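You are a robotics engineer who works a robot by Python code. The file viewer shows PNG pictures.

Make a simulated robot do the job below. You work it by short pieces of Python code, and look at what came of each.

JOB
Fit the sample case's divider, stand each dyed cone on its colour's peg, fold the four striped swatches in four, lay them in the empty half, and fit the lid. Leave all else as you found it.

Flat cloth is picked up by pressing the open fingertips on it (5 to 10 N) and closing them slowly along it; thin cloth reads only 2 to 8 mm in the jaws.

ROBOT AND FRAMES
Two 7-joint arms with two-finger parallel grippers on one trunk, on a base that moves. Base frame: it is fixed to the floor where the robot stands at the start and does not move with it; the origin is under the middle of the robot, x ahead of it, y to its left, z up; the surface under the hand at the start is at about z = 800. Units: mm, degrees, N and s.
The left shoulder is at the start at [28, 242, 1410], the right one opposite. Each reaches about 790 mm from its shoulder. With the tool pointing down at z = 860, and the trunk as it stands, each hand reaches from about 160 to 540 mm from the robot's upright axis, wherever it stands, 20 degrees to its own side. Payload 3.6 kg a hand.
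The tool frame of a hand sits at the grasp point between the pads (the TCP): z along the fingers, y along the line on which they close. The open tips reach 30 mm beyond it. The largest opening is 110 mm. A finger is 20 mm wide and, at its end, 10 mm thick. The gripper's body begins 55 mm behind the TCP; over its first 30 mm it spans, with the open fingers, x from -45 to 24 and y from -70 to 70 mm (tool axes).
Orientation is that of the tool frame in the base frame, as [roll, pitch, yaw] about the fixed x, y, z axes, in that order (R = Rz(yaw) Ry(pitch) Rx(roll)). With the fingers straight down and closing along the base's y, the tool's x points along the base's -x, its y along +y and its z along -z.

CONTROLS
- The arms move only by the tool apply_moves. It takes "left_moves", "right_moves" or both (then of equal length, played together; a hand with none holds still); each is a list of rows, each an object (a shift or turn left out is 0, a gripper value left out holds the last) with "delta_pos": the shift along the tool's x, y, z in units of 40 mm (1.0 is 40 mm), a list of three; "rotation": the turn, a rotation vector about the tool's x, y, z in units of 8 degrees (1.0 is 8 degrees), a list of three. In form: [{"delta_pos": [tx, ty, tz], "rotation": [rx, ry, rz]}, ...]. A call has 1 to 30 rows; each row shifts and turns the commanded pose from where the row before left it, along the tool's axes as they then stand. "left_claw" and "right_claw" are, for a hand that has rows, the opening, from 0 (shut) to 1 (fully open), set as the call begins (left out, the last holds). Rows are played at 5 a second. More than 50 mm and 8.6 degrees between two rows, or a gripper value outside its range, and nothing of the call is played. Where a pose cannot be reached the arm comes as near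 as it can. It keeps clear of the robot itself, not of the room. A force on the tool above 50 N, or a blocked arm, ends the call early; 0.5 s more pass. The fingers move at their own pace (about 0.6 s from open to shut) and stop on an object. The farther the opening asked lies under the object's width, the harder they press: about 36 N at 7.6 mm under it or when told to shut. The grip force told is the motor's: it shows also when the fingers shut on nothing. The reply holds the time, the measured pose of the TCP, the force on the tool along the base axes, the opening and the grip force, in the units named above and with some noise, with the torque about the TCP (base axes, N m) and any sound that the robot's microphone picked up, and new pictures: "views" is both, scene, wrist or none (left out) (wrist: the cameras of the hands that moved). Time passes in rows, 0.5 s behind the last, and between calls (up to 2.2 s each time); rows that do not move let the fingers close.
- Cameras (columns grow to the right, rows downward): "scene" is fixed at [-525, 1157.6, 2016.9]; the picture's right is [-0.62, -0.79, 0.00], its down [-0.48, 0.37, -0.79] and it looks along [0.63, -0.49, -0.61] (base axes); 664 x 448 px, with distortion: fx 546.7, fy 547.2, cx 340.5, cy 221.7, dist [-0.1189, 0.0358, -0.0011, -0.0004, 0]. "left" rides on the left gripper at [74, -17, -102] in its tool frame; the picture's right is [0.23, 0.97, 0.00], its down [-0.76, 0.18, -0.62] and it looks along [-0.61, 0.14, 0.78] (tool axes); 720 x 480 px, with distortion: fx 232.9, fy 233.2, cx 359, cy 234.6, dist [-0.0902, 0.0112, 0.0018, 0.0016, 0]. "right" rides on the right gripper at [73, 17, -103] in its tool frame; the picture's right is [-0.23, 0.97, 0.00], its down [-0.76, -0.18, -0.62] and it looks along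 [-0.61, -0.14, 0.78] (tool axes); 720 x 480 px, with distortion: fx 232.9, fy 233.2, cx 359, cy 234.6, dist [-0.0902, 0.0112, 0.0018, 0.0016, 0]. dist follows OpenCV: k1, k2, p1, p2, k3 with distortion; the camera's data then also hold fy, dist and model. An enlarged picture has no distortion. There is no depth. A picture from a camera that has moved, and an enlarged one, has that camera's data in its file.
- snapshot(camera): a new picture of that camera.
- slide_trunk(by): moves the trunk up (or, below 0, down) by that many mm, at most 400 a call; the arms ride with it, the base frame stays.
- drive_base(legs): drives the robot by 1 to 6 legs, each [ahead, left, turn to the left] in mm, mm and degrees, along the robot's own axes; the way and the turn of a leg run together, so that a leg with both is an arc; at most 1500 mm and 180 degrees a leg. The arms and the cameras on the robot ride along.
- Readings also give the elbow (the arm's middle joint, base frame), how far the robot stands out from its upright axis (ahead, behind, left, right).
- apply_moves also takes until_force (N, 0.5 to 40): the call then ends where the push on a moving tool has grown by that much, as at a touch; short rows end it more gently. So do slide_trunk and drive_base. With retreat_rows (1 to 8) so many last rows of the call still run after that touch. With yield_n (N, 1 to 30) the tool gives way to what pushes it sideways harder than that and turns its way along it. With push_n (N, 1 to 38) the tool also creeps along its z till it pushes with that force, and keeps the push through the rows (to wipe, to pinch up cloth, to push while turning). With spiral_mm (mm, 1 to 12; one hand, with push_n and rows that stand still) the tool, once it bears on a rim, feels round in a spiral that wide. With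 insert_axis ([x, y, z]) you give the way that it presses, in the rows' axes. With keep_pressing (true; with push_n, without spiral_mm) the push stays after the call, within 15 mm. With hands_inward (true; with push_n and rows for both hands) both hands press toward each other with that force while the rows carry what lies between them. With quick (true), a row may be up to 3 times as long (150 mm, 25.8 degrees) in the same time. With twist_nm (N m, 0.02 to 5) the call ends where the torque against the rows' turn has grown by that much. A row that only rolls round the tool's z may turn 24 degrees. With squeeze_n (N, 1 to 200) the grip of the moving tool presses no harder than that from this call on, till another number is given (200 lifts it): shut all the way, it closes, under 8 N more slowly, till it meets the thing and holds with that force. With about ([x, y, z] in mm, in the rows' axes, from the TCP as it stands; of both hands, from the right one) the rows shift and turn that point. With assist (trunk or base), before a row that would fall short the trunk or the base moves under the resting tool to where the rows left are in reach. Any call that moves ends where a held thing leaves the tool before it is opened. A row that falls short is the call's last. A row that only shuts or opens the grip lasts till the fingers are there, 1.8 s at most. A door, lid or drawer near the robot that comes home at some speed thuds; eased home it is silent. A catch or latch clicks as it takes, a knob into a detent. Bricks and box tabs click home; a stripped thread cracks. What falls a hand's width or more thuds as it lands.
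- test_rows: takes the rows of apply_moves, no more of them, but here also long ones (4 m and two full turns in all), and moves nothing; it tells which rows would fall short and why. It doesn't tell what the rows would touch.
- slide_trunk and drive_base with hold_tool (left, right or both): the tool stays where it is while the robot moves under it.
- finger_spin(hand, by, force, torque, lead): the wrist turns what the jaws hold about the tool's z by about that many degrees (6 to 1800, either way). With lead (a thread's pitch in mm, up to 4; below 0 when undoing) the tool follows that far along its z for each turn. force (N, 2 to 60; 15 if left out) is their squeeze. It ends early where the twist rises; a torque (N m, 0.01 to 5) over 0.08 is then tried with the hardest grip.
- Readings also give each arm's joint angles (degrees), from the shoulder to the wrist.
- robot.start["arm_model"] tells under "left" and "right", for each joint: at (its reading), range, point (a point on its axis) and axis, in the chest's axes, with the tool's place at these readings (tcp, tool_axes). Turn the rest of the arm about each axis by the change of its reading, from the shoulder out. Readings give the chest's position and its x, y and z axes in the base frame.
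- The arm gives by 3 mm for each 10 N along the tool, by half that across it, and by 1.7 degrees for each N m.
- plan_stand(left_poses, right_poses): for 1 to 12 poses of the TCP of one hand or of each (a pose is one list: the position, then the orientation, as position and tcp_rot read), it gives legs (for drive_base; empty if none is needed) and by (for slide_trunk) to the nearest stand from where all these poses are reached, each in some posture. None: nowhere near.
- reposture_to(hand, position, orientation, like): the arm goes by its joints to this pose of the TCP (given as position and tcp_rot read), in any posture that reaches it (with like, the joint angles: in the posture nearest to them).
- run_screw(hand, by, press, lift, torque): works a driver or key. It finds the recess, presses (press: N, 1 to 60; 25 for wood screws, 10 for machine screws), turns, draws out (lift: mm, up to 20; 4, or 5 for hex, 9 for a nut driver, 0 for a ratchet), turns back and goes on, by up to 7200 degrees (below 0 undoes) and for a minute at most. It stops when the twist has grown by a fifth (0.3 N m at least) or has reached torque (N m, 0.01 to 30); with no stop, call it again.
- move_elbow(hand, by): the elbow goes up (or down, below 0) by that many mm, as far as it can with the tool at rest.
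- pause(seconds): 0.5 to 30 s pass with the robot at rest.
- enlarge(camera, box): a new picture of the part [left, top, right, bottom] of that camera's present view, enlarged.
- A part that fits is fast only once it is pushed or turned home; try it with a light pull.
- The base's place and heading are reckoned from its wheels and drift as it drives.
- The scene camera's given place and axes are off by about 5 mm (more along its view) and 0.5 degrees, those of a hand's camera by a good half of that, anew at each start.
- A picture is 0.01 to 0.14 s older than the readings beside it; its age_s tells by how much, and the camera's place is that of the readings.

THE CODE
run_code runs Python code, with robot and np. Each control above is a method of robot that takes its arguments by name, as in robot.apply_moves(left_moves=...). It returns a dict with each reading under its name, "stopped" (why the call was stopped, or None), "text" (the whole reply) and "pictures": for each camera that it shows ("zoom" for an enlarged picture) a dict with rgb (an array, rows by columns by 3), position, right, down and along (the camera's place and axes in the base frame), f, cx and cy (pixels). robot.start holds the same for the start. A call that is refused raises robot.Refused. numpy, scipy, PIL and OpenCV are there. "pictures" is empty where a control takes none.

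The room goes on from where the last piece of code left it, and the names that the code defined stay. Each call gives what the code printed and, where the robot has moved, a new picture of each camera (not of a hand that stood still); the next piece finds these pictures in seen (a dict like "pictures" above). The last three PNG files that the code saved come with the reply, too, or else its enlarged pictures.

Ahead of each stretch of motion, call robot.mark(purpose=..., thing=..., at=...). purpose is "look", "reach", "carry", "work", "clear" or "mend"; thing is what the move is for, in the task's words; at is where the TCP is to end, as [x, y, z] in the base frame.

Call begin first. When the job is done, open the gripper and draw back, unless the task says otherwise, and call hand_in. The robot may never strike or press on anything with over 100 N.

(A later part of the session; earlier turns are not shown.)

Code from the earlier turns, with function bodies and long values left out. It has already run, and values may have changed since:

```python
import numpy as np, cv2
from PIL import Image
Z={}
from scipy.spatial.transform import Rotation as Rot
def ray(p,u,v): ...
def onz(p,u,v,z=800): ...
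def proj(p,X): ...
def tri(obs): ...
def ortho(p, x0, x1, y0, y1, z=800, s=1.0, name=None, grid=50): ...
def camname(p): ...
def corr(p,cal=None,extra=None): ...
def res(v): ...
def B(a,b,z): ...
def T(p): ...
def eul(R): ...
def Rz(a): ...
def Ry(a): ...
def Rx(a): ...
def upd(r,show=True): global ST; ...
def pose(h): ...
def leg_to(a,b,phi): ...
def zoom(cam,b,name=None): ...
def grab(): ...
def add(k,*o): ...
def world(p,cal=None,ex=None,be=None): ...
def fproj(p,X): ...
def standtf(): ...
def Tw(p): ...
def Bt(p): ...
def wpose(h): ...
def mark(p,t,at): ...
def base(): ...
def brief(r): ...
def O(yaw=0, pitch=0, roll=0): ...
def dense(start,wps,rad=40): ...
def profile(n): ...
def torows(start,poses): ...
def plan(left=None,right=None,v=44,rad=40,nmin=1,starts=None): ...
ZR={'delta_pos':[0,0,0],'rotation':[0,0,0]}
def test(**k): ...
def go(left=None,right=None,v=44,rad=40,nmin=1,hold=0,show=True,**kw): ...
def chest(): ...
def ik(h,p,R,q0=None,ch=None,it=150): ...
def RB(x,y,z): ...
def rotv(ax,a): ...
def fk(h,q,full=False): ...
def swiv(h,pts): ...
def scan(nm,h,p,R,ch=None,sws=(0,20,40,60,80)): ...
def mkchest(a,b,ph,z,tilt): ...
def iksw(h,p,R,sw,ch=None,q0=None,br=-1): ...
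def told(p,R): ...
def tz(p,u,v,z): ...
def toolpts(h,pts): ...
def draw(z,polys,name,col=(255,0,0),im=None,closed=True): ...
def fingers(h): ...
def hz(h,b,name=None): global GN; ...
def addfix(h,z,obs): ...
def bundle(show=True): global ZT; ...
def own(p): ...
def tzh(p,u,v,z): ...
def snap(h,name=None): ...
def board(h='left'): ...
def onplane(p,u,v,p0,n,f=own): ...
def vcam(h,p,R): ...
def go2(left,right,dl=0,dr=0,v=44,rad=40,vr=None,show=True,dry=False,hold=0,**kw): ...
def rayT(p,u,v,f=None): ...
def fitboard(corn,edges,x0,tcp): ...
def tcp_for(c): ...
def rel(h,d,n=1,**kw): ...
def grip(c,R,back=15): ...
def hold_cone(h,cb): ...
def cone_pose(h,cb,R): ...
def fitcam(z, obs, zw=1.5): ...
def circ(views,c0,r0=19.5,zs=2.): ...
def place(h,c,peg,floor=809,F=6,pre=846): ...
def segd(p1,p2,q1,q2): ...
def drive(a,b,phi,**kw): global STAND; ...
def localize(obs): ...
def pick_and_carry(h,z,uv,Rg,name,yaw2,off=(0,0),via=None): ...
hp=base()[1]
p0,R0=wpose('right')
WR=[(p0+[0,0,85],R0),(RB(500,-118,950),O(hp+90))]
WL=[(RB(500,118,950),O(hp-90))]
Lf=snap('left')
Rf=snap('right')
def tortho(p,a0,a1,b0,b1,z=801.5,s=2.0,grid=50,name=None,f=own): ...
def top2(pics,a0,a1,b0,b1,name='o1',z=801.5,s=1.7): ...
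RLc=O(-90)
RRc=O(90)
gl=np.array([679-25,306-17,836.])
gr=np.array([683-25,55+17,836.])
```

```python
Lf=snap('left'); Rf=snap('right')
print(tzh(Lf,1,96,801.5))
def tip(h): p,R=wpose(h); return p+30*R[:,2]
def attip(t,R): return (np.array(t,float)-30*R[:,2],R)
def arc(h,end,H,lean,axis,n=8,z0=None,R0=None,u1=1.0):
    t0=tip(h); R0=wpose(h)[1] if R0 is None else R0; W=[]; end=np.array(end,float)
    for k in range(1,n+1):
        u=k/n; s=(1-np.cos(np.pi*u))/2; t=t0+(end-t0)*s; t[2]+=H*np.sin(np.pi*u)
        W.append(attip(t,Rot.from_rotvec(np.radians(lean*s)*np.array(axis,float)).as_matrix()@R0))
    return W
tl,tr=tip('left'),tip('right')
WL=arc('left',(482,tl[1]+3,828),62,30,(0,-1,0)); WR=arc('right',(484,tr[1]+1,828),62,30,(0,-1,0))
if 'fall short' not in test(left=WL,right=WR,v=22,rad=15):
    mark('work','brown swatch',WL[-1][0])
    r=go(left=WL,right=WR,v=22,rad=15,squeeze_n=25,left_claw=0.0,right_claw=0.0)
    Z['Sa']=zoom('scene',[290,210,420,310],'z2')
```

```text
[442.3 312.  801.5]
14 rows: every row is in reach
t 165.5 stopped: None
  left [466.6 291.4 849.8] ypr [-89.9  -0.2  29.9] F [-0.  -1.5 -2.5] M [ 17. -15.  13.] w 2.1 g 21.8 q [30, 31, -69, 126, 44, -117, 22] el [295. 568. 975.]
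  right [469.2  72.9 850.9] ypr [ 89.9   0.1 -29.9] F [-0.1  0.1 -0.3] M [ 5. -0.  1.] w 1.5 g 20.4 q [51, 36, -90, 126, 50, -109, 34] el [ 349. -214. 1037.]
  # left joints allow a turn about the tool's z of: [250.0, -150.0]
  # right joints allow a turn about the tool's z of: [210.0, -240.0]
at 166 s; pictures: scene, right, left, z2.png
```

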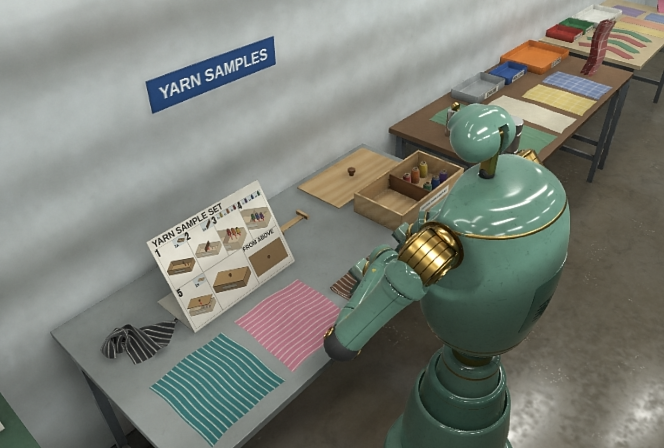

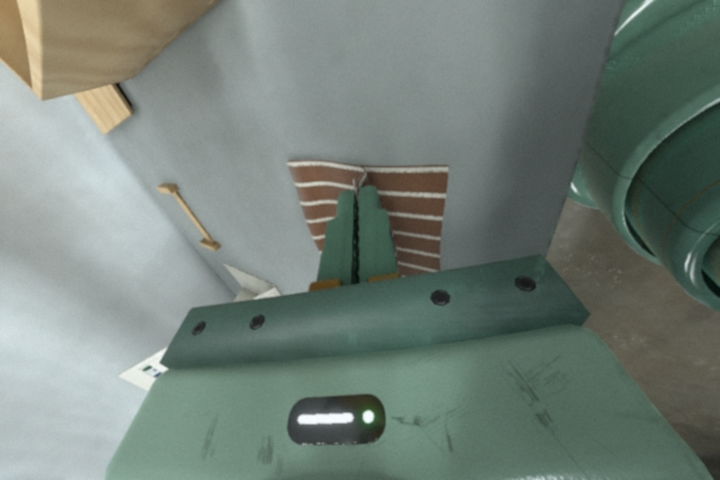

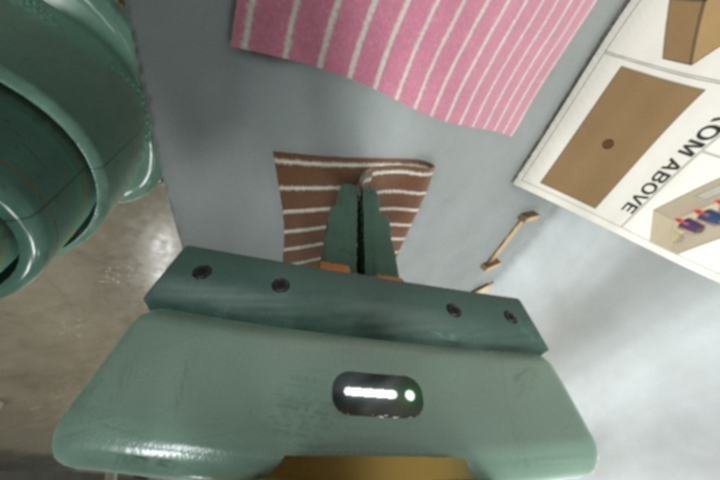

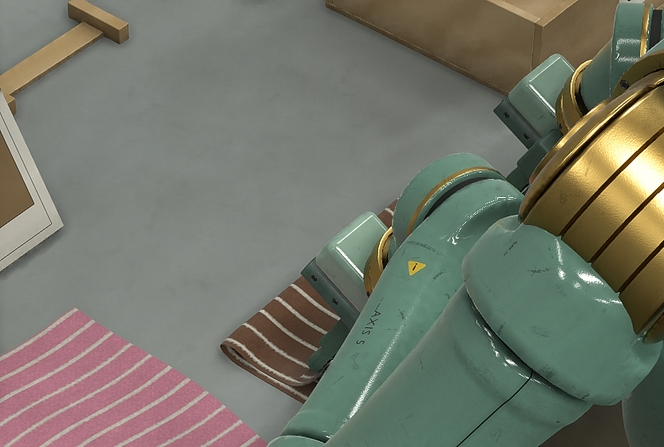

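```python
Z['La']=hz('left',[260,130,450,250],'z0'); Z['Ra']=hz('right',[270,130,460,250],'z1')
Lf=snap('left'); Rf=snap('right')
print('near',tzh(Lf,274,151,801.5),tzh(Rf,449,165,801.5),'fold',tzh(Lf,434,166,806),tzh(Rf,288,162,806),tip('left'),tip('right'))
```

```text
near [434.1 314.2 801.5] [437.9  58.3 801.5] fold [565.  307.9 806. ] [564.3  53.8 806. ] [481.6 291.3 823.8] [484.2  72.8 824.9]
at 166 s; pictures: z0.png, z1.png
```

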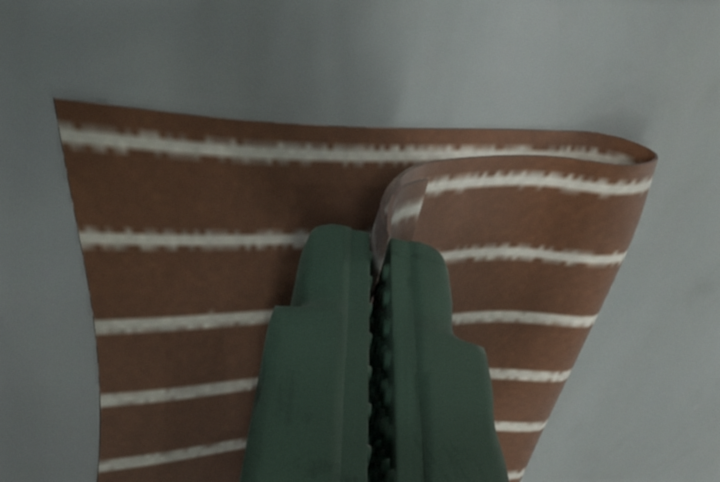

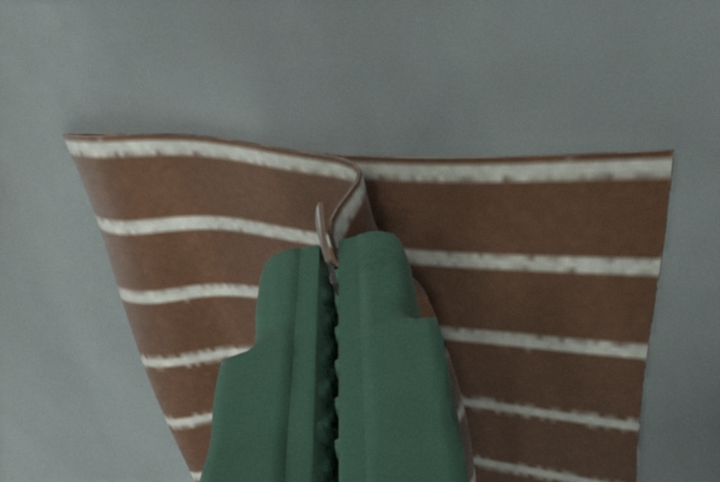

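```python
Rl,Rr=wpose('left')[1],wpose('right')[1]
r=go(left=[attip((476,294,816),Rl)],right=[attip((479,74,817),Rr)],v=8,show=False)
mark('clear','brown swatch',(440,294,900))
r=upd(robot.apply_moves(left_moves=[ZR]*3,right_moves=[ZR]*3,left_claw=0.25,right_claw=0.25))
Z['La']=hz('left',[260,130,450,250],'z0'); Z['Ra']=hz('right',[270,130,460,250],'z1')
```

```text
t 167.5 stopped: None
  left [461.3 294.5 841.4] ypr [-89.9   0.1  30.2] F [ 0.  -1.2 -2.5] M [ 19. -17.  13.] w 27.0 g 0.1 q [29, 32, -70, 126, 41, -115, 22] el [291. 572. 975.]
  right [463.5  74.1 843.4] ypr [ 90.    0.1 -29.9] F [ 0.4 -0.1 -0.7] M [ 1.  1. -1.] w 27.6 g 0.0 q [50, 36, -91, 125, 48, -108, 34] el [ 345. -213. 1033.]
  # left joints allow a turn about the tool's z of: [250.0, -160.0]
  # right joints allow a turn about the tool's z of: [210.0, -250.0]
at 168 s; pictures: scene, right, left, z0.png, z1.png
```

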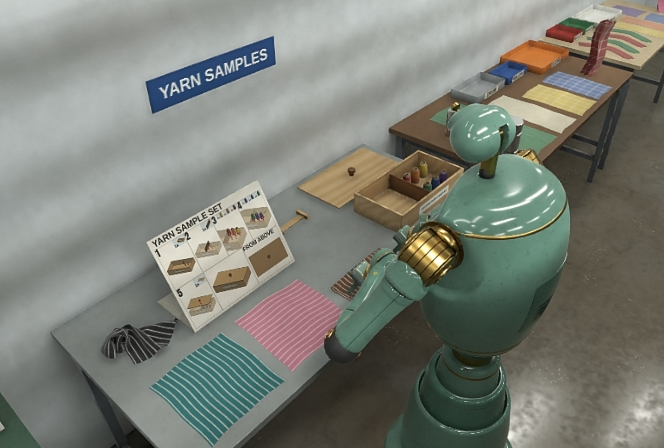

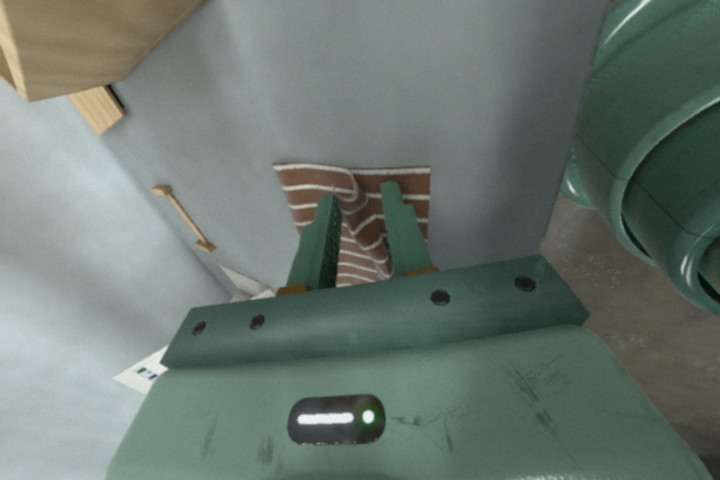

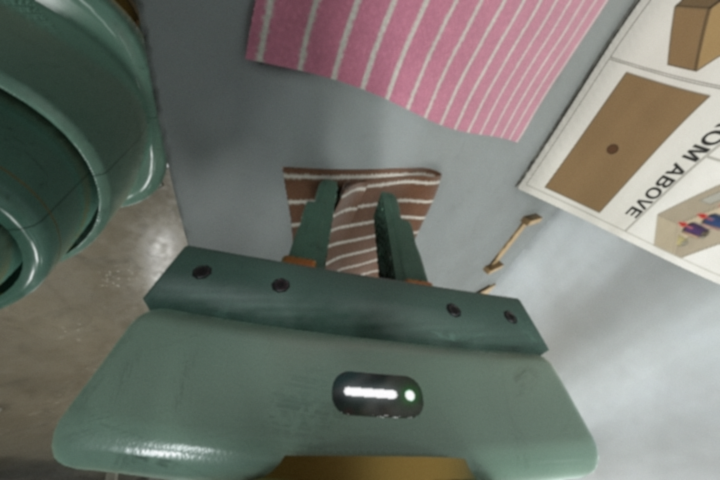

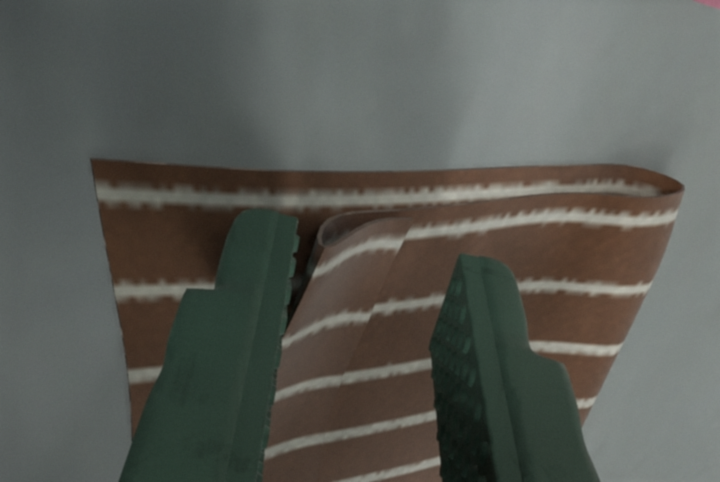

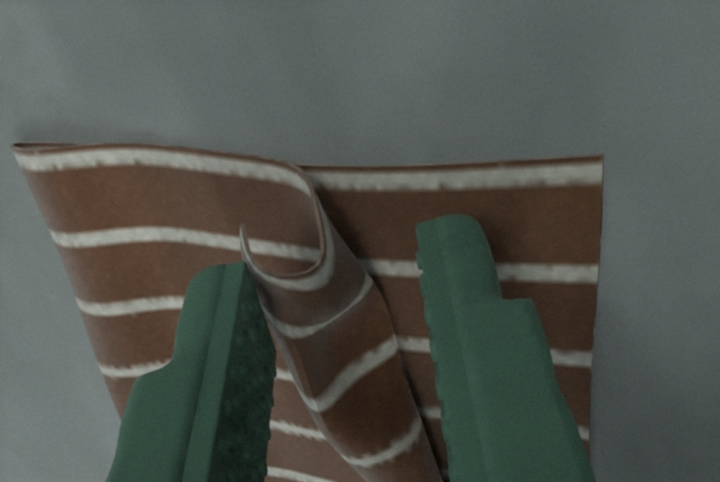

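```python
R10=Ry(-10)
WL=[attip((440,294,815),R10@RLc),attip((432,294,860),Ry(-3)@RLc)]
WR=[attip((442,74,813),R10@RRc),attip((434,74,860),Ry(-3)@RRc)]
r=go(left=WL,right=WR,v=18,rad=8)
Z['La']=hz('left',[260,100,520,260],'z0'); Z['Ra']=hz('right',[200,100,460,260],'z1')
```

```text
t 170.1 stopped: None
  left [430.6 294.3 890.7] ypr [-90.4  -0.2   2.9] F [-0.4 -1.8 -2.6] M [25. -9.  5.] w 27.0 g 0.1 q [40, 30, -62, 127, 98, -141, 41] el [ 341.  562. 1000.]
  right [432.1  73.7 889.4] ypr [90.2  0.2 -3.2] F [ 0.   0.5 -0.6] M [-5.  0. -1.] w 27.6 g 0.1 q [62, 35, -85, 126, 93, -115, 35] el [ 382. -213. 1075.]
  # left joints allow a turn about the tool's z of: [220.0, -130.0]
  # right joints allow a turn about the tool's z of: [130.0, -210.0]
at 170 s; pictures: scene, right, left, z0.png, z1.png
```

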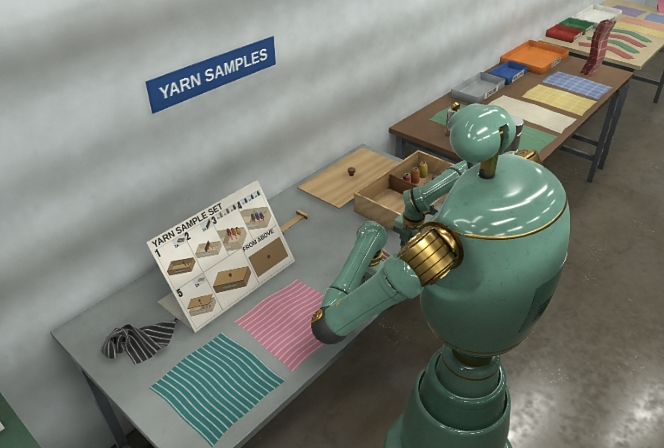

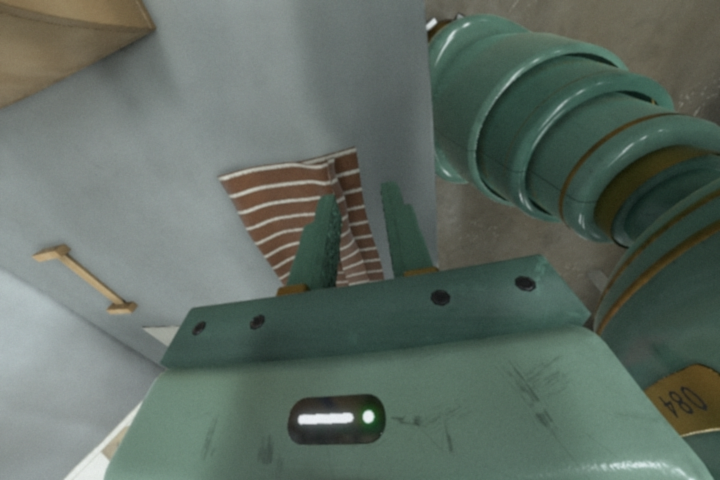

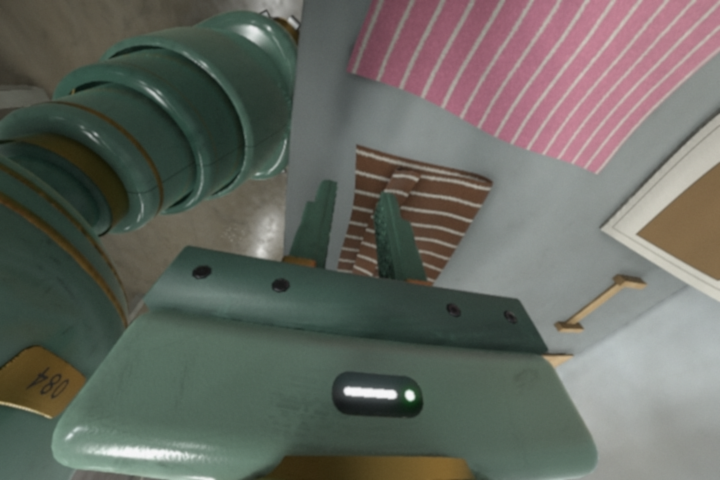

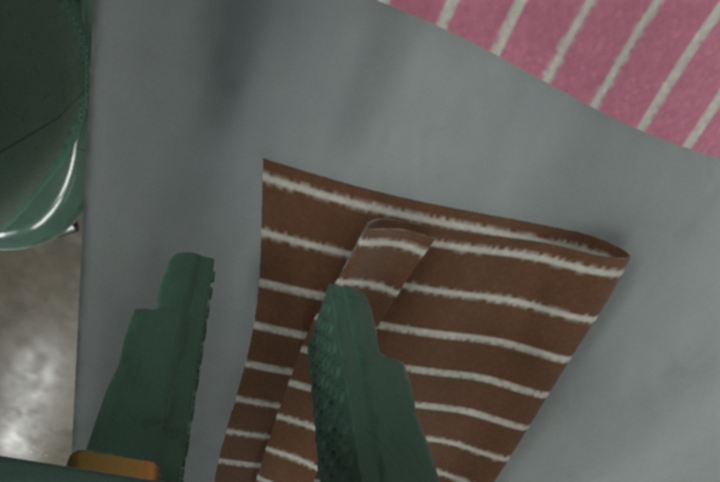

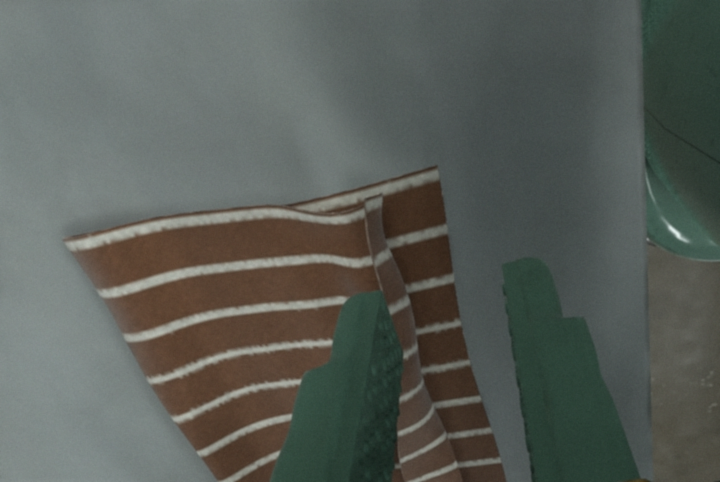

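```python
Lf=snap('left'); Rf=snap('right')
top2([Lf,Rf],390,600,30,340,z=803,s=2.2)
Z['La']=hz('left',[345,135,455,215],'z0'); Z['Ra']=hz('right',[280,135,390,215],'z1')
```

```text
at 170 s; pictures: o1.png, z0.png, z1.png
```

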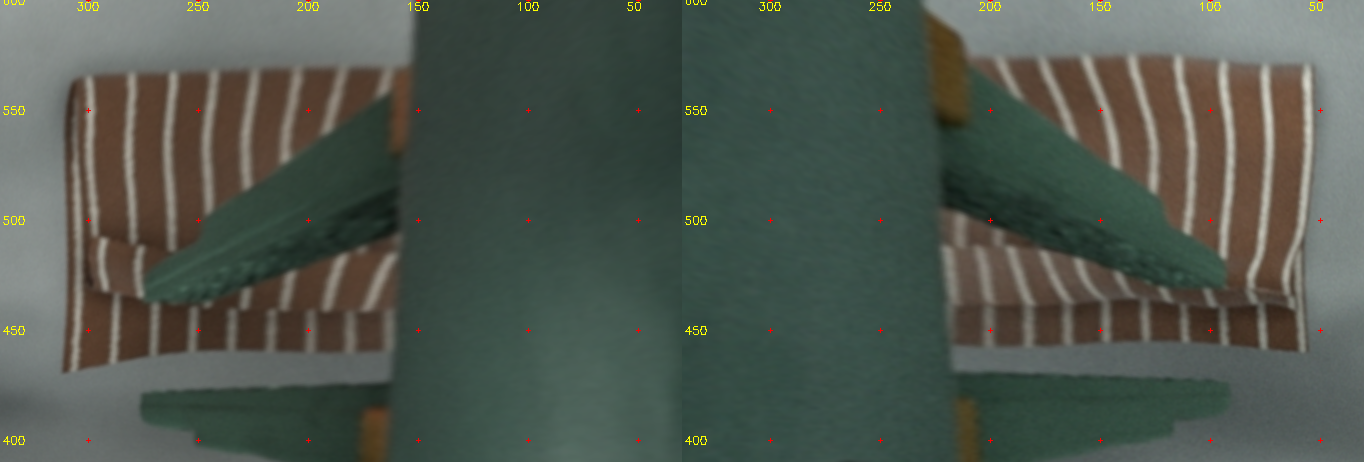

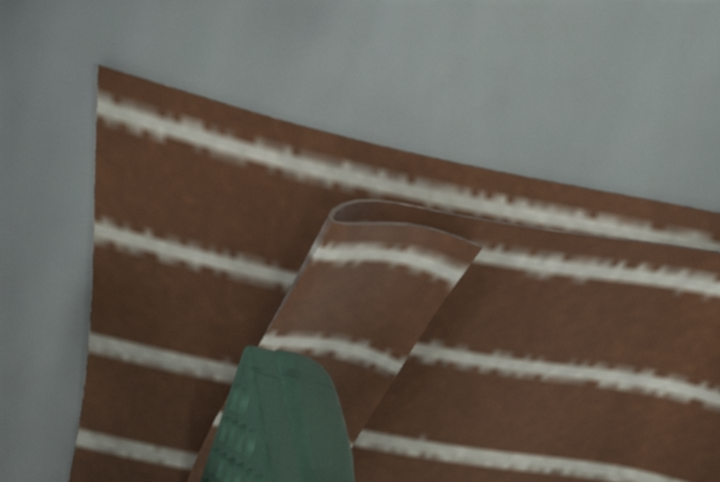

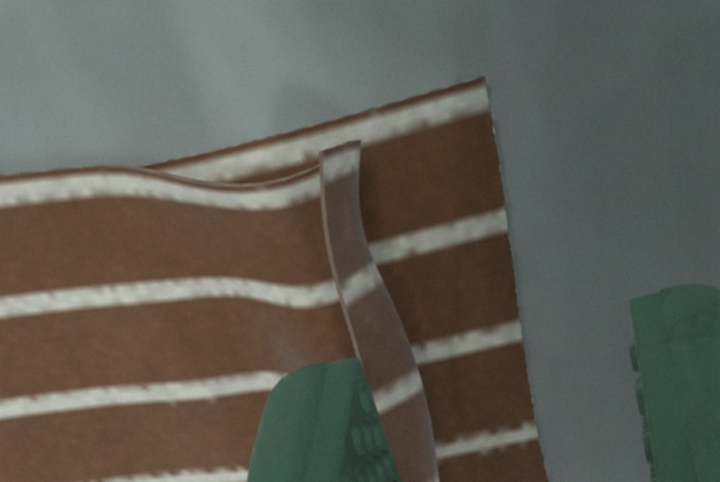

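```python
mark('mend','brown swatch',(435,228,835))
R0_=O(0)
WL=[attip((490,240,850),O(-25)),attip((508,228,820),R0_),attip((508,228,810),R0_)]
WR=[((480,10,915),O(90,10)),((500,-15,935),O(90,20))]
if go2(WL,WR,dl=1,v=38,rad=15,dry=True):
    r=go2(WL,WR,dl=1,v=38,rad=15,left_claw=0.9,show=False)
    r=rel('left',[0,0,-10],5,until_force=2)
    Z['Ra']=hz('right',[260,90,500,250],'z1')
```

```text
17 every row is in reach
t 175.6 stopped: stopped in row 5 (left hand): the force on the tool changed by as much as was asked; the commanded pose now lies on the row's line, as far along as the tool got
  left [507.9 228.  833.9] ypr [0.2 0.1 0. ] F [0.  0.1 0.2] M [-3. -0.  0.] w 99.2 g 0.0 q [44, 15, -63, 96, 85, -126, 110] el [371. 482. 993.]
  right [500.4 -14.9 934.7] ypr [ 90.1 -20.3   0.3] F [ 0.2 -0.  -0.6] M [2. 3. 2.] w 27.6 g 0.2 q [56, 57, -64, 118, 106, -90, -10] el [ 313. -300. 1113.]
  # left joints allow a turn about the tool's z of: [280.0, -60.0]
  # stopped in row 5 (left hand): the force on the tool changed by as much as was asked; the commanded pose now lies on the row's line, as far along as the tool got
at 176 s; pictures: scene, right, left, z1.png
```

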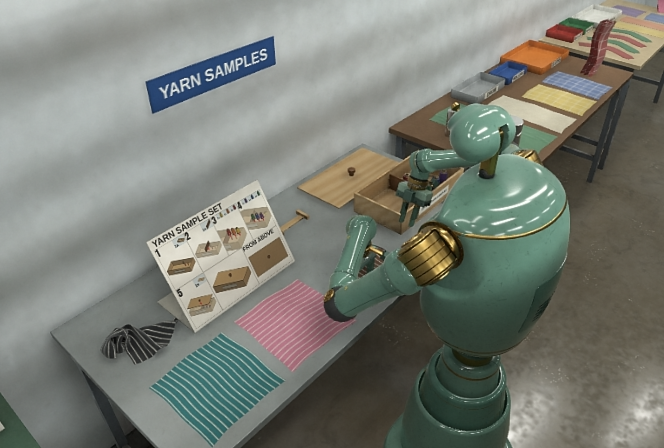

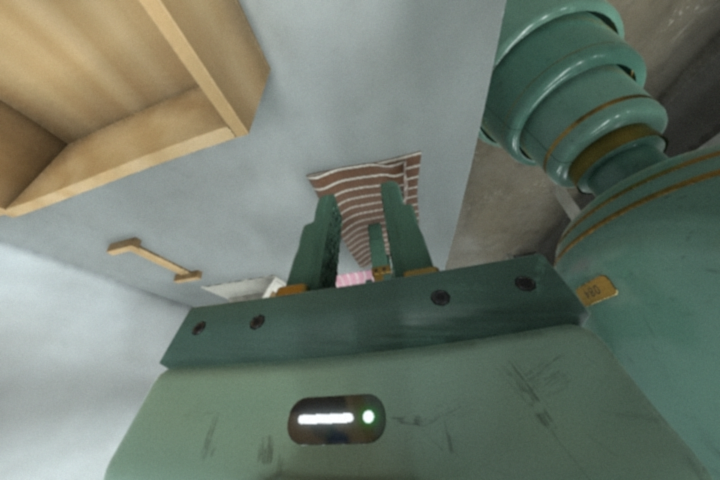

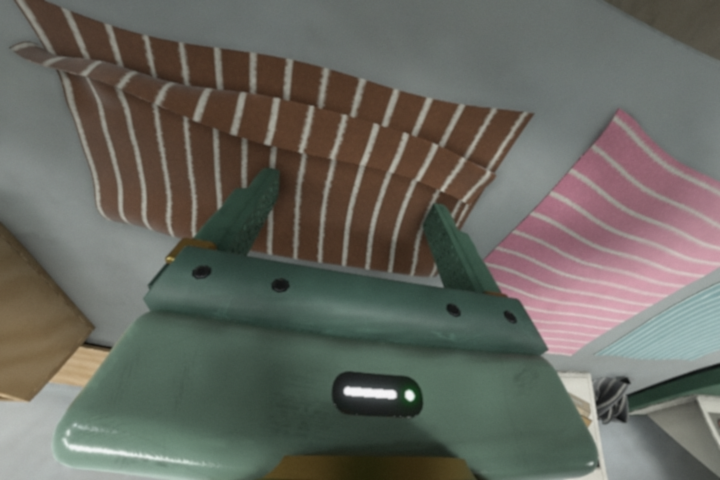

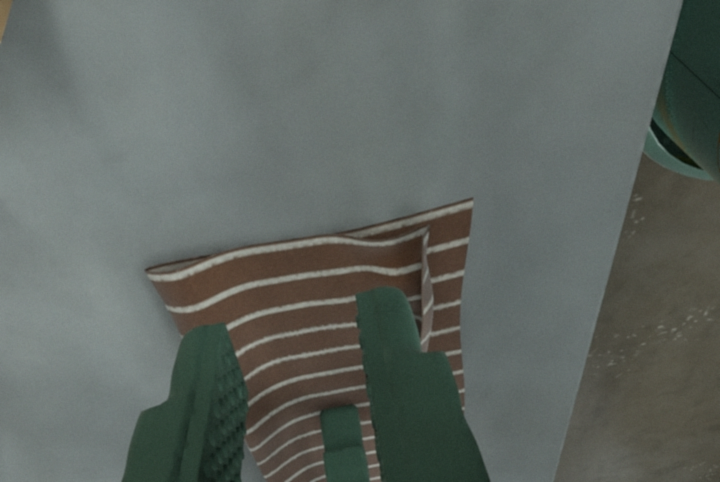

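```python
r=rel('left',[-3,0,1.6],1,show=False,hold=1); print(wpose('left')[0],r['left_ft_force'])
r=rel('left',[-35,0,0],4,views='wrist')
Z['La']=snap('left')
r=rel('left',[-40,0,0],4,views='wrist')
Image.fromarray(Z['La']['rgb']).save('z0.png')
Z['Ra']=hz('right',[260,90,500,250],'z1')
```

```text
[505.7 228.  835.7] [0.1, -0.3, -0.2]
t 177.4 stopped: None
  left [470.1 228.  835.8] ypr [0.2 0.  0.1] F [-0.1 -0.2 -0.2] M [ 2. -3.  0.] w 99.2 g 0.0 q [42, 17, -66, 104, 86, -128, 118] el [360. 493. 987.]
  right [500.5 -14.9 934.8] ypr [ 90.1 -20.3   0.3] F [ 0.3  0.2 -0.8] M [-0.  3.  2.] w 27.6 g 0.2 q [56, 57, -64, 118, 106, -90, -10] el [ 313. -300. 1113.]
  # left joints allow a turn about the tool's z of: [290.0, -70.0]
t 178.6 stopped: None
  left [429.9 228.1 835.6] ypr [0.3 0.  0. ] F [ 0.2 -0.   0.1] M [-0.  3.  0.] w 99.2 g 0.1 q [40, 19, -70, 111, 86, -130, 125] el [349. 503. 981.]
  right [500.5 -14.9 934.8] ypr [ 90.1 -20.3   0.3] F [ 0.4 -0.1 -0.6] M [3. 5. 4.] w 27.6 g 0.0 q [56, 57, -64, 118, 106, -90, -10] el [ 313. -300. 1113.]
  # left joints allow a turn about the tool's z of: [290.0, -60.0]
at 179 s; pictures: scene, left, z0.png, z1.png
```

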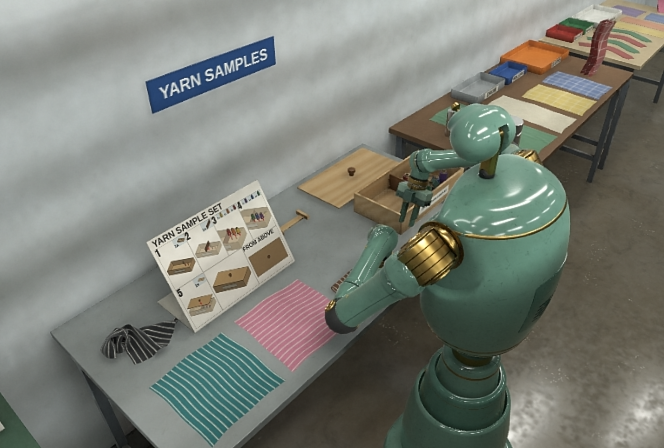

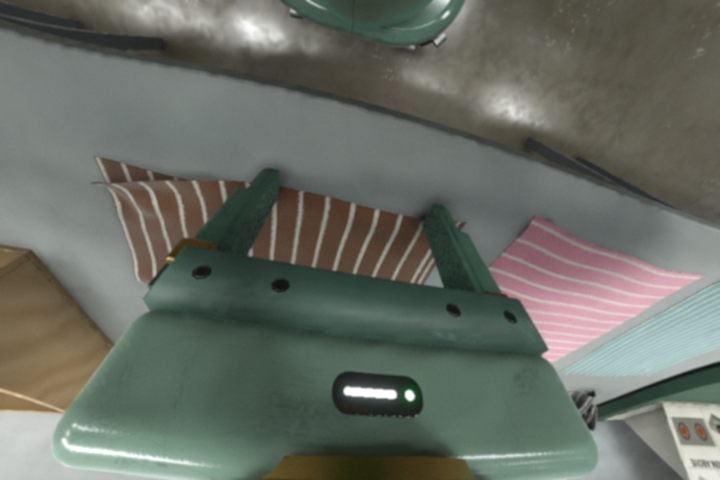

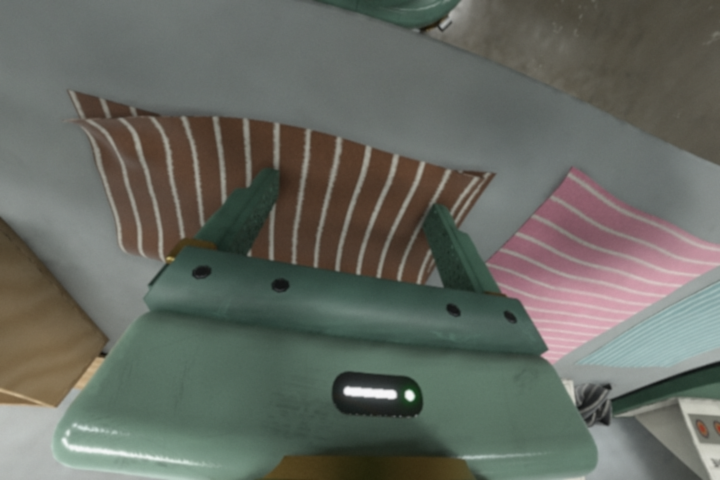

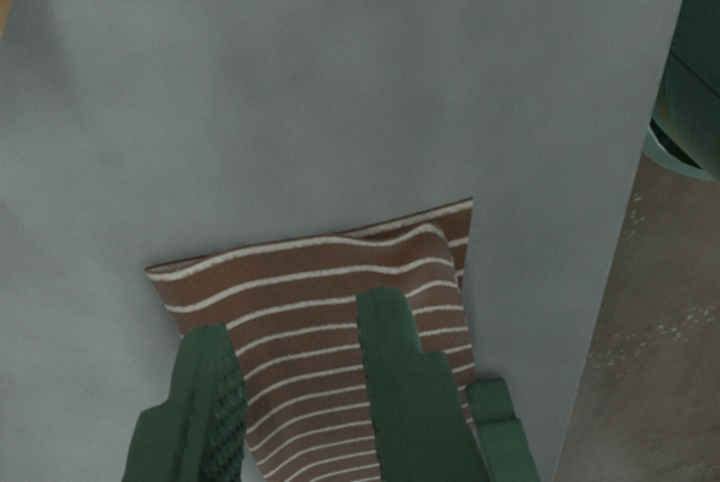

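```python
mark('reach','brown swatch',(495,297,834))
r=go(left=[((432,235,862),R0_),((495,297,875),R0_)],v=30,rad=15,left_claw=0.2)
Lf=snap('left'); Rf=snap('right')
top2([Lf,Rf],390,600,30,340,z=803,s=2.2)
```

```text
t 180.2 stopped: None
  left [495.6 297.4 874.6] ypr [-0.   0.1 -0. ] F [-0.1  0.  -0.3] M [-0. -1.  0.] w 50.4 g 0.1 q [45, 28, -60, 111, 96, -132, 115] el [ 364.  550. 1012.]
  right [500.5 -15.  934.6] ypr [ 90.1 -20.3   0.3] F [ 0.4 -0.2 -0.4] M [3. 4. 3.] w 27.6 g 0.1 q [56, 57, -64, 118, 106, -90, -10] el [ 313. -300. 1114.]
  # left joints allow a turn about the tool's z of: [290.0, -60.0]
at 181 s; pictures: scene, left, o1.png
```

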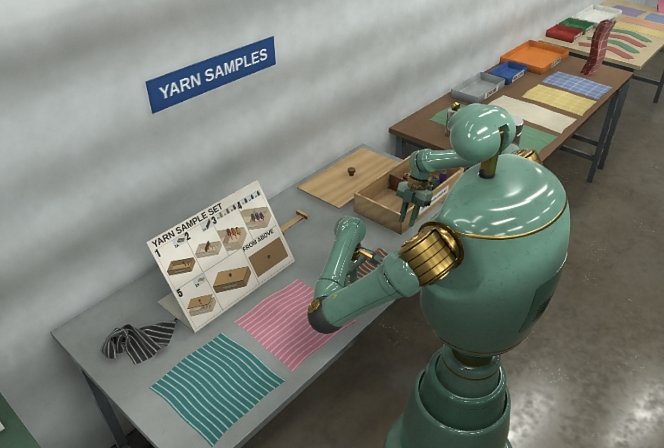

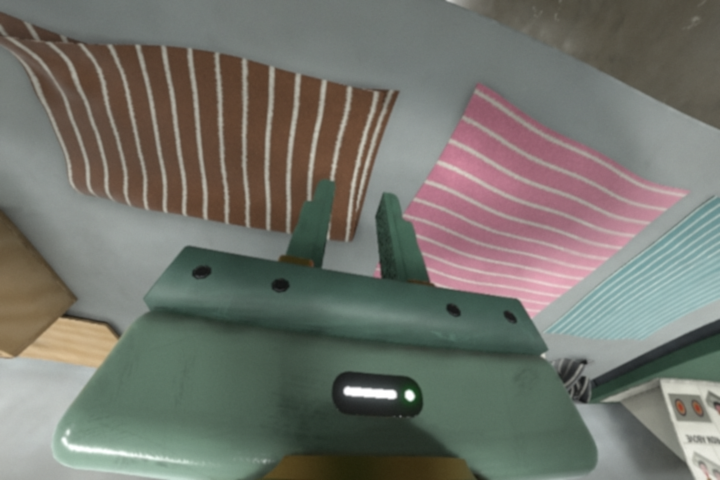

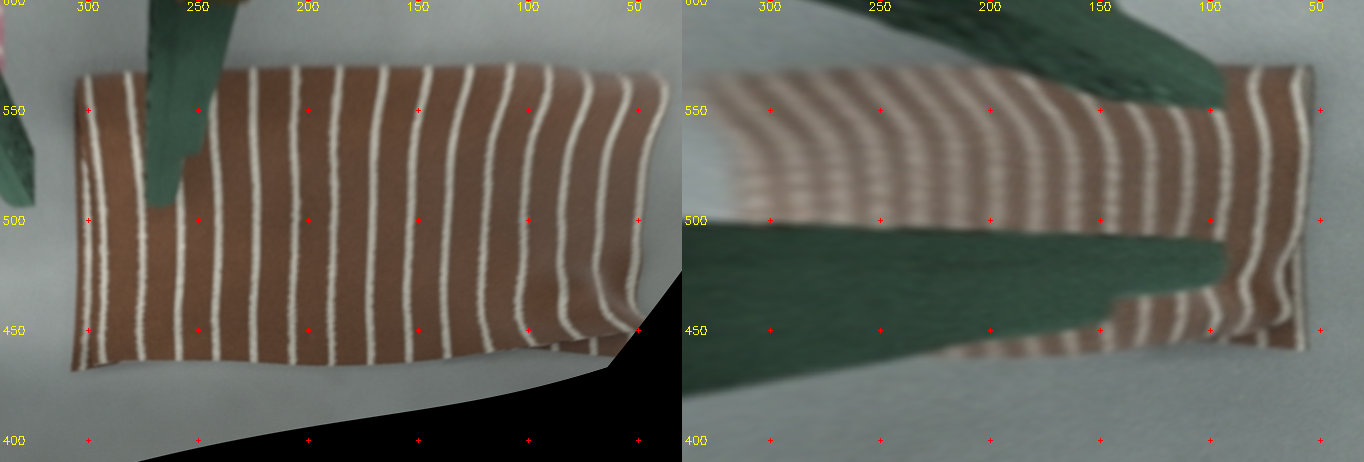

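```python
def pinch(hands,F=7,n1=3,n2=6,sq=7):
    r=upd(robot.apply_moves(**{h+'_moves':[ZR]*n1 for h in hands},push_n=F),False)
    r=upd(robot.apply_moves(**{h+'_moves':[ZR]*n2 for h in hands},**{h+'_claw':0.0 for h in hands},push_n=F,squeeze_n=sq))
    return r
r=go(left=[((493,283,850),R0_),((493,283,836.5),R0_)],v=18,rad=8,left_claw=0.22,show=False)
mark('work','brown swatch',(493,283,834))
r=pinch(['left'])
Z['La']=hz('left',[260,60,460,240],'z0')
```

```text
t 185.9 stopped: None
  left [493.2 282.4 833.5] ypr [ 0.2 -0.1  0. ] F [-0.3  0.3  5.7] M [ 3. -2.  1.] w 6.3 g 22.6 q [40, 24, -60, 105, 86, -125, 108] el [350. 532. 992.]
  right [500.2 -14.9 934.9] ypr [ 90.1 -20.3   0.3] F [ 0.1 -0.2 -0.5] M [ 4. -1.  0.] w 27.6 g 0.1 q [56, 57, -64, 118, 106, -90, -10] el [ 313. -300. 1114.]
  # left joints allow a turn about the tool's z of: [280.0, -60.0]
at 186 s; pictures: scene, left, z0.png
```

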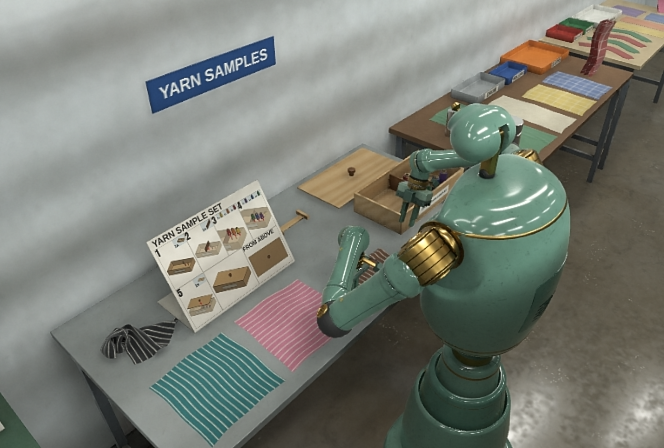

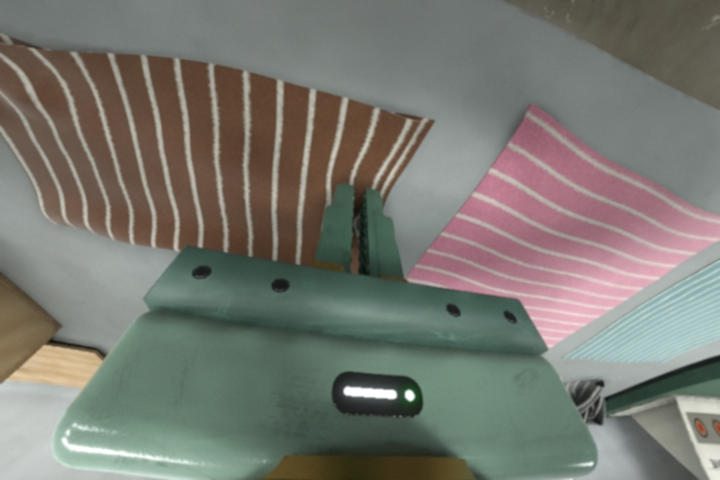

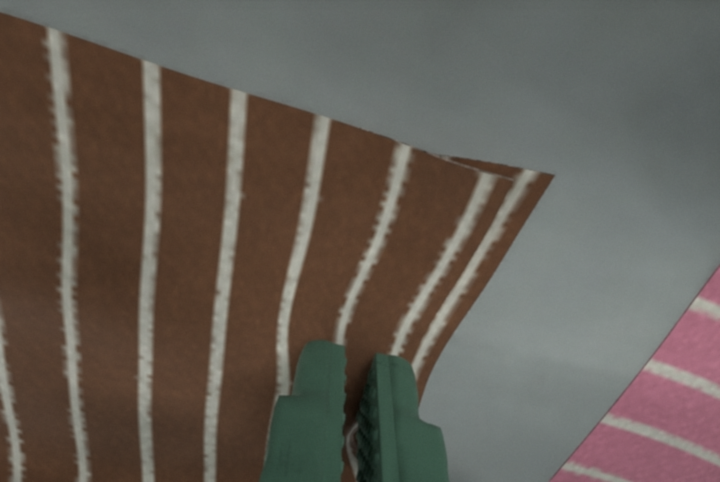

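```python
tl=tip('left')
WL=arc('left',(496,98,822),75,30,(1,0,0),n=9)
mark('work','brown swatch',WL[-1][0])
r=go(left=WL[:3],v=20,rad=12,squeeze_n=25,left_claw=0.0)
Z['Ra']=hz('right',[260,110,500,270],'z1')
```

```text
t 187.6 stopped: None
  left [493.8 232.5 899.8] ypr [-0.  -0.1  7.5] F [-0.  -0.2 -0.3] M [3. 1. 0.] w 1.7 g 20.6 q [59, 16, -74, 104, 108, -140, 134] el [ 420.  484. 1046.]
  right [500.5 -14.7 934.9] ypr [ 90.1 -20.3   0.3] F [ 0.1  0.1 -0.6] M [1. 2. 1.] w 27.6 g 0.0 q [56, 57, -64, 118, 106, -90, -10] el [ 313. -300. 1114.]
  # left joints allow a turn about the tool's z of: [310.0, -40.0]
at 188 s; pictures: scene, left, z1.png
```

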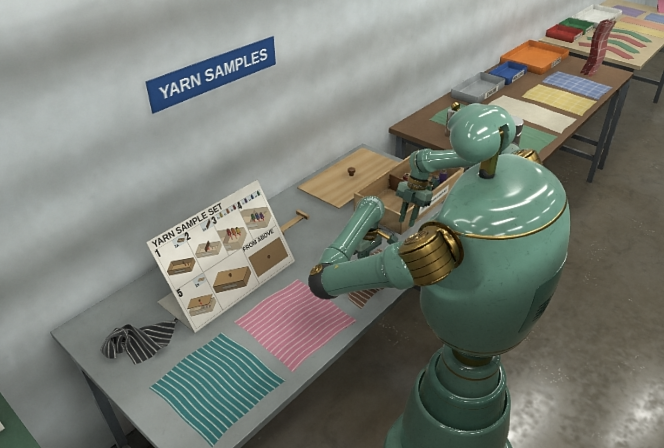

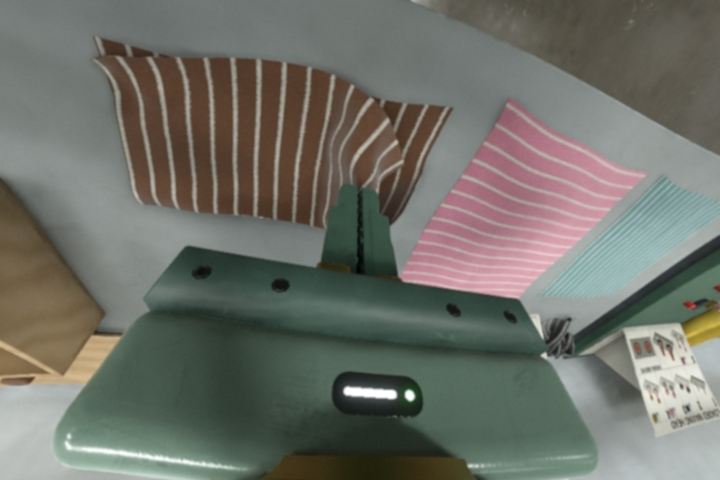

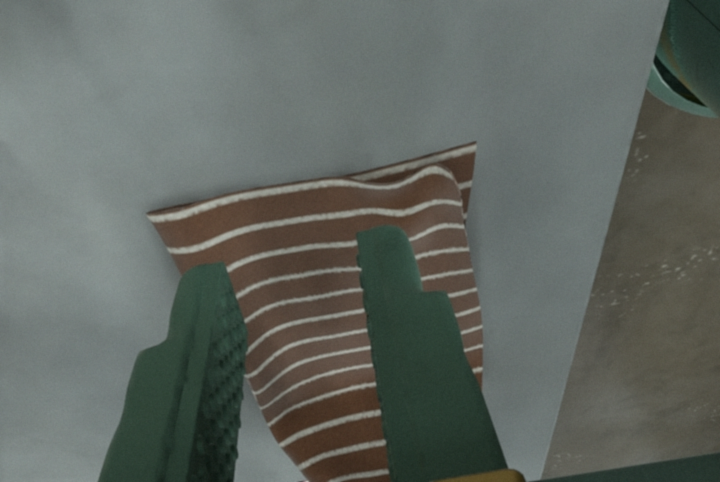

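```python
mark('mend','brown swatch',(493,285,838))
W=[attip((493,262,850),Rx(3)@R0_),attip((493,283,822),R0_),attip((493,287,809),R0_)]
r=go(left=W,v=20,rad=12,show=False)
r=upd(robot.apply_moves(left_moves=[ZR]*2,left_claw=0.39,squeeze_n=200))
Z['La']=hz('left',[260,60,480,260],'z0')
```

```text
t 190.0 stopped: None
  left [493.4 287.2 838.9] ypr [-0.1  0.1  0.1] F [ 0.1 -0.  -0.1] M [0. 1. 0.] w 43.1 g 0.0 q [42, 26, -62, 106, 88, -125, 109] el [355. 539. 999.]
  right [500.5 -14.9 934.8] ypr [ 90.1 -20.3   0.3] F [ 0.6 -0.2 -0.5] M [4. 7. 3.] w 27.6 g 0.1 q [56, 57, -64, 118, 106, -90, -10] el [ 313. -300. 1114.]
  # left joints allow a turn about the tool's z of: [280.0, -60.0]
at 190 s; pictures: scene, left, z0.png
```

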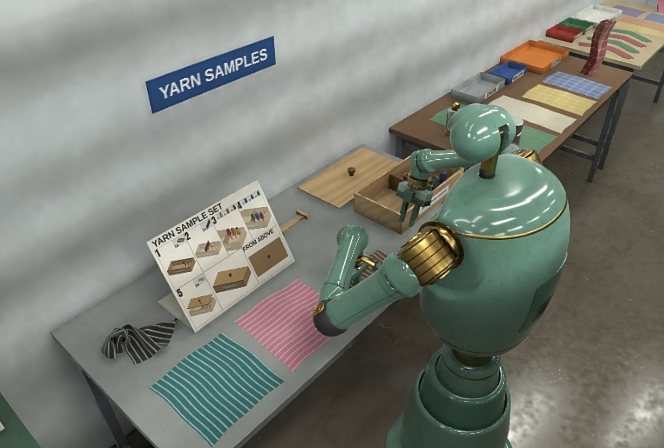

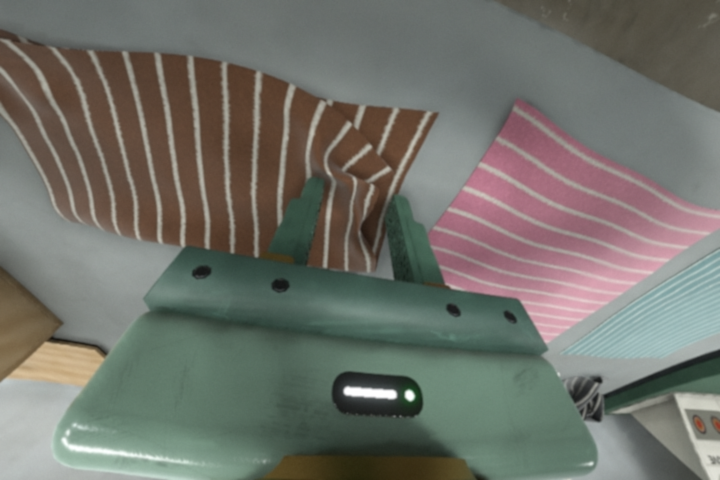

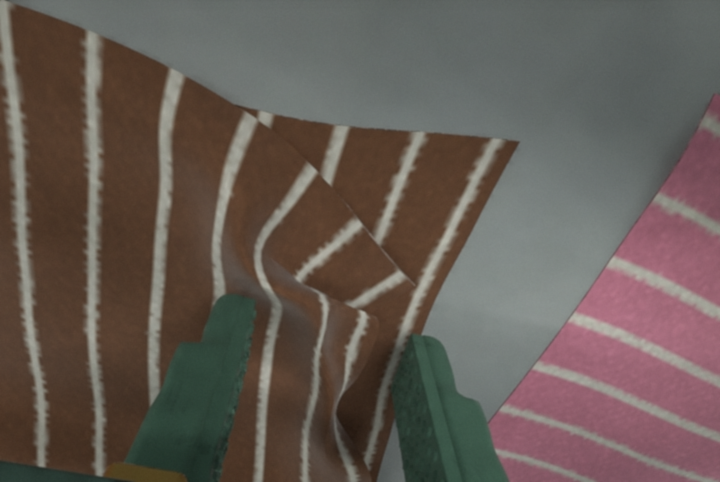

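```python
mark('mend','brown swatch',(428,289,835.5))
r=go(left=[((500,287,856),R0_),((545,286,850),R0_),((545,286,835.6),R0_)],v=22,rad=10,left_claw=0.12,show=False)
print(wpose('left')[0],r['left_ft_force'])
p0=wpose('left')[0]
r=rel('left',[-116,3,835.4-p0[2]],10,show=False)
print(wpose('left')[0],r['left_ft_force'])
r=rel('left',[35,0,50],3)
Z['La']=hz('left',[260,60,480,260],'z0')
```

```text
[544.6 285.6 835.7] [-0.2, -0.1, 0.0]
[428.4 288.1 834.6] [0.2, -0.3, -0.3]
t 195.0 stopped: None
  left [463.3 288.9 885.3] ypr [-0.1  0.1  0.1] F [-0.1 -0.1 -0.1] M [0. 0. 0.] w 13.1 g 0.1 q [46, 29, -64, 118, 100, -134, 124] el [ 366.  555. 1016.]
  right [500.5 -14.9 934.7] ypr [ 90.1 -20.3   0.3] F [ 0.2  0.2 -0.7] M [1. 3. 1.] w 27.6 g 0.1 q [56, 57, -64, 118, 106, -90, -10] el [ 312. -300. 1114.]
  # left joints allow a turn about the tool's z of: [300.0, -50.0]
at 195 s; pictures: scene, left, z0.png
```

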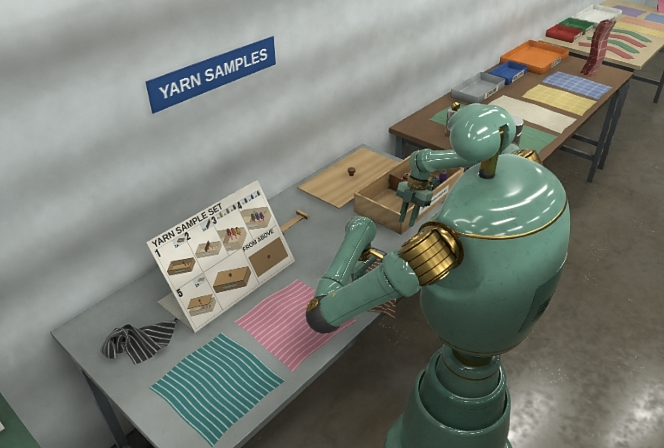

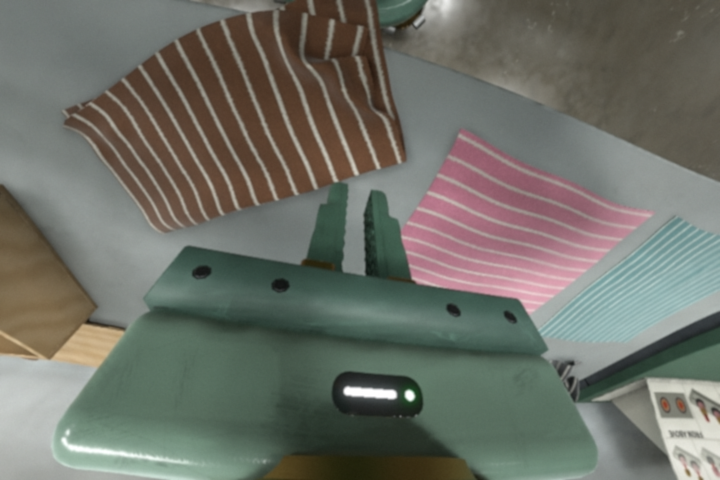

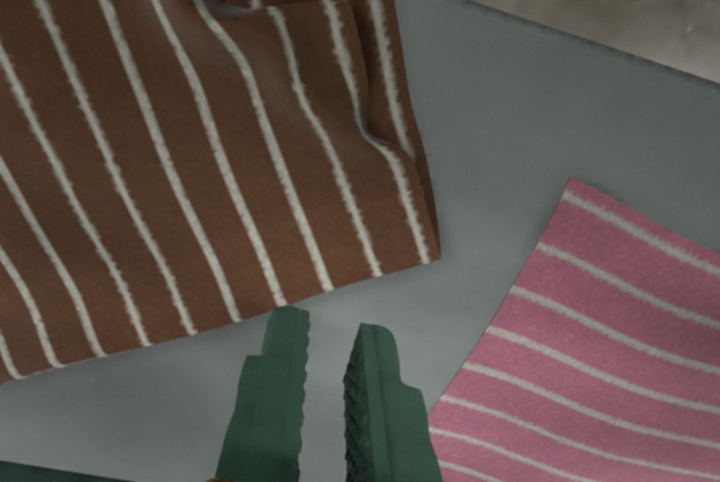

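```python
Lf=snap('left'); Rf=snap('right','z1')
top2([Lf,Rf],300,600,20,340,z=803,s=2.0)
Z['Sa']=zoom('scene',[330,230,450,330],'z2')
```

```text
at 195 s; pictures: z1.png, o1.png, z2.png
```

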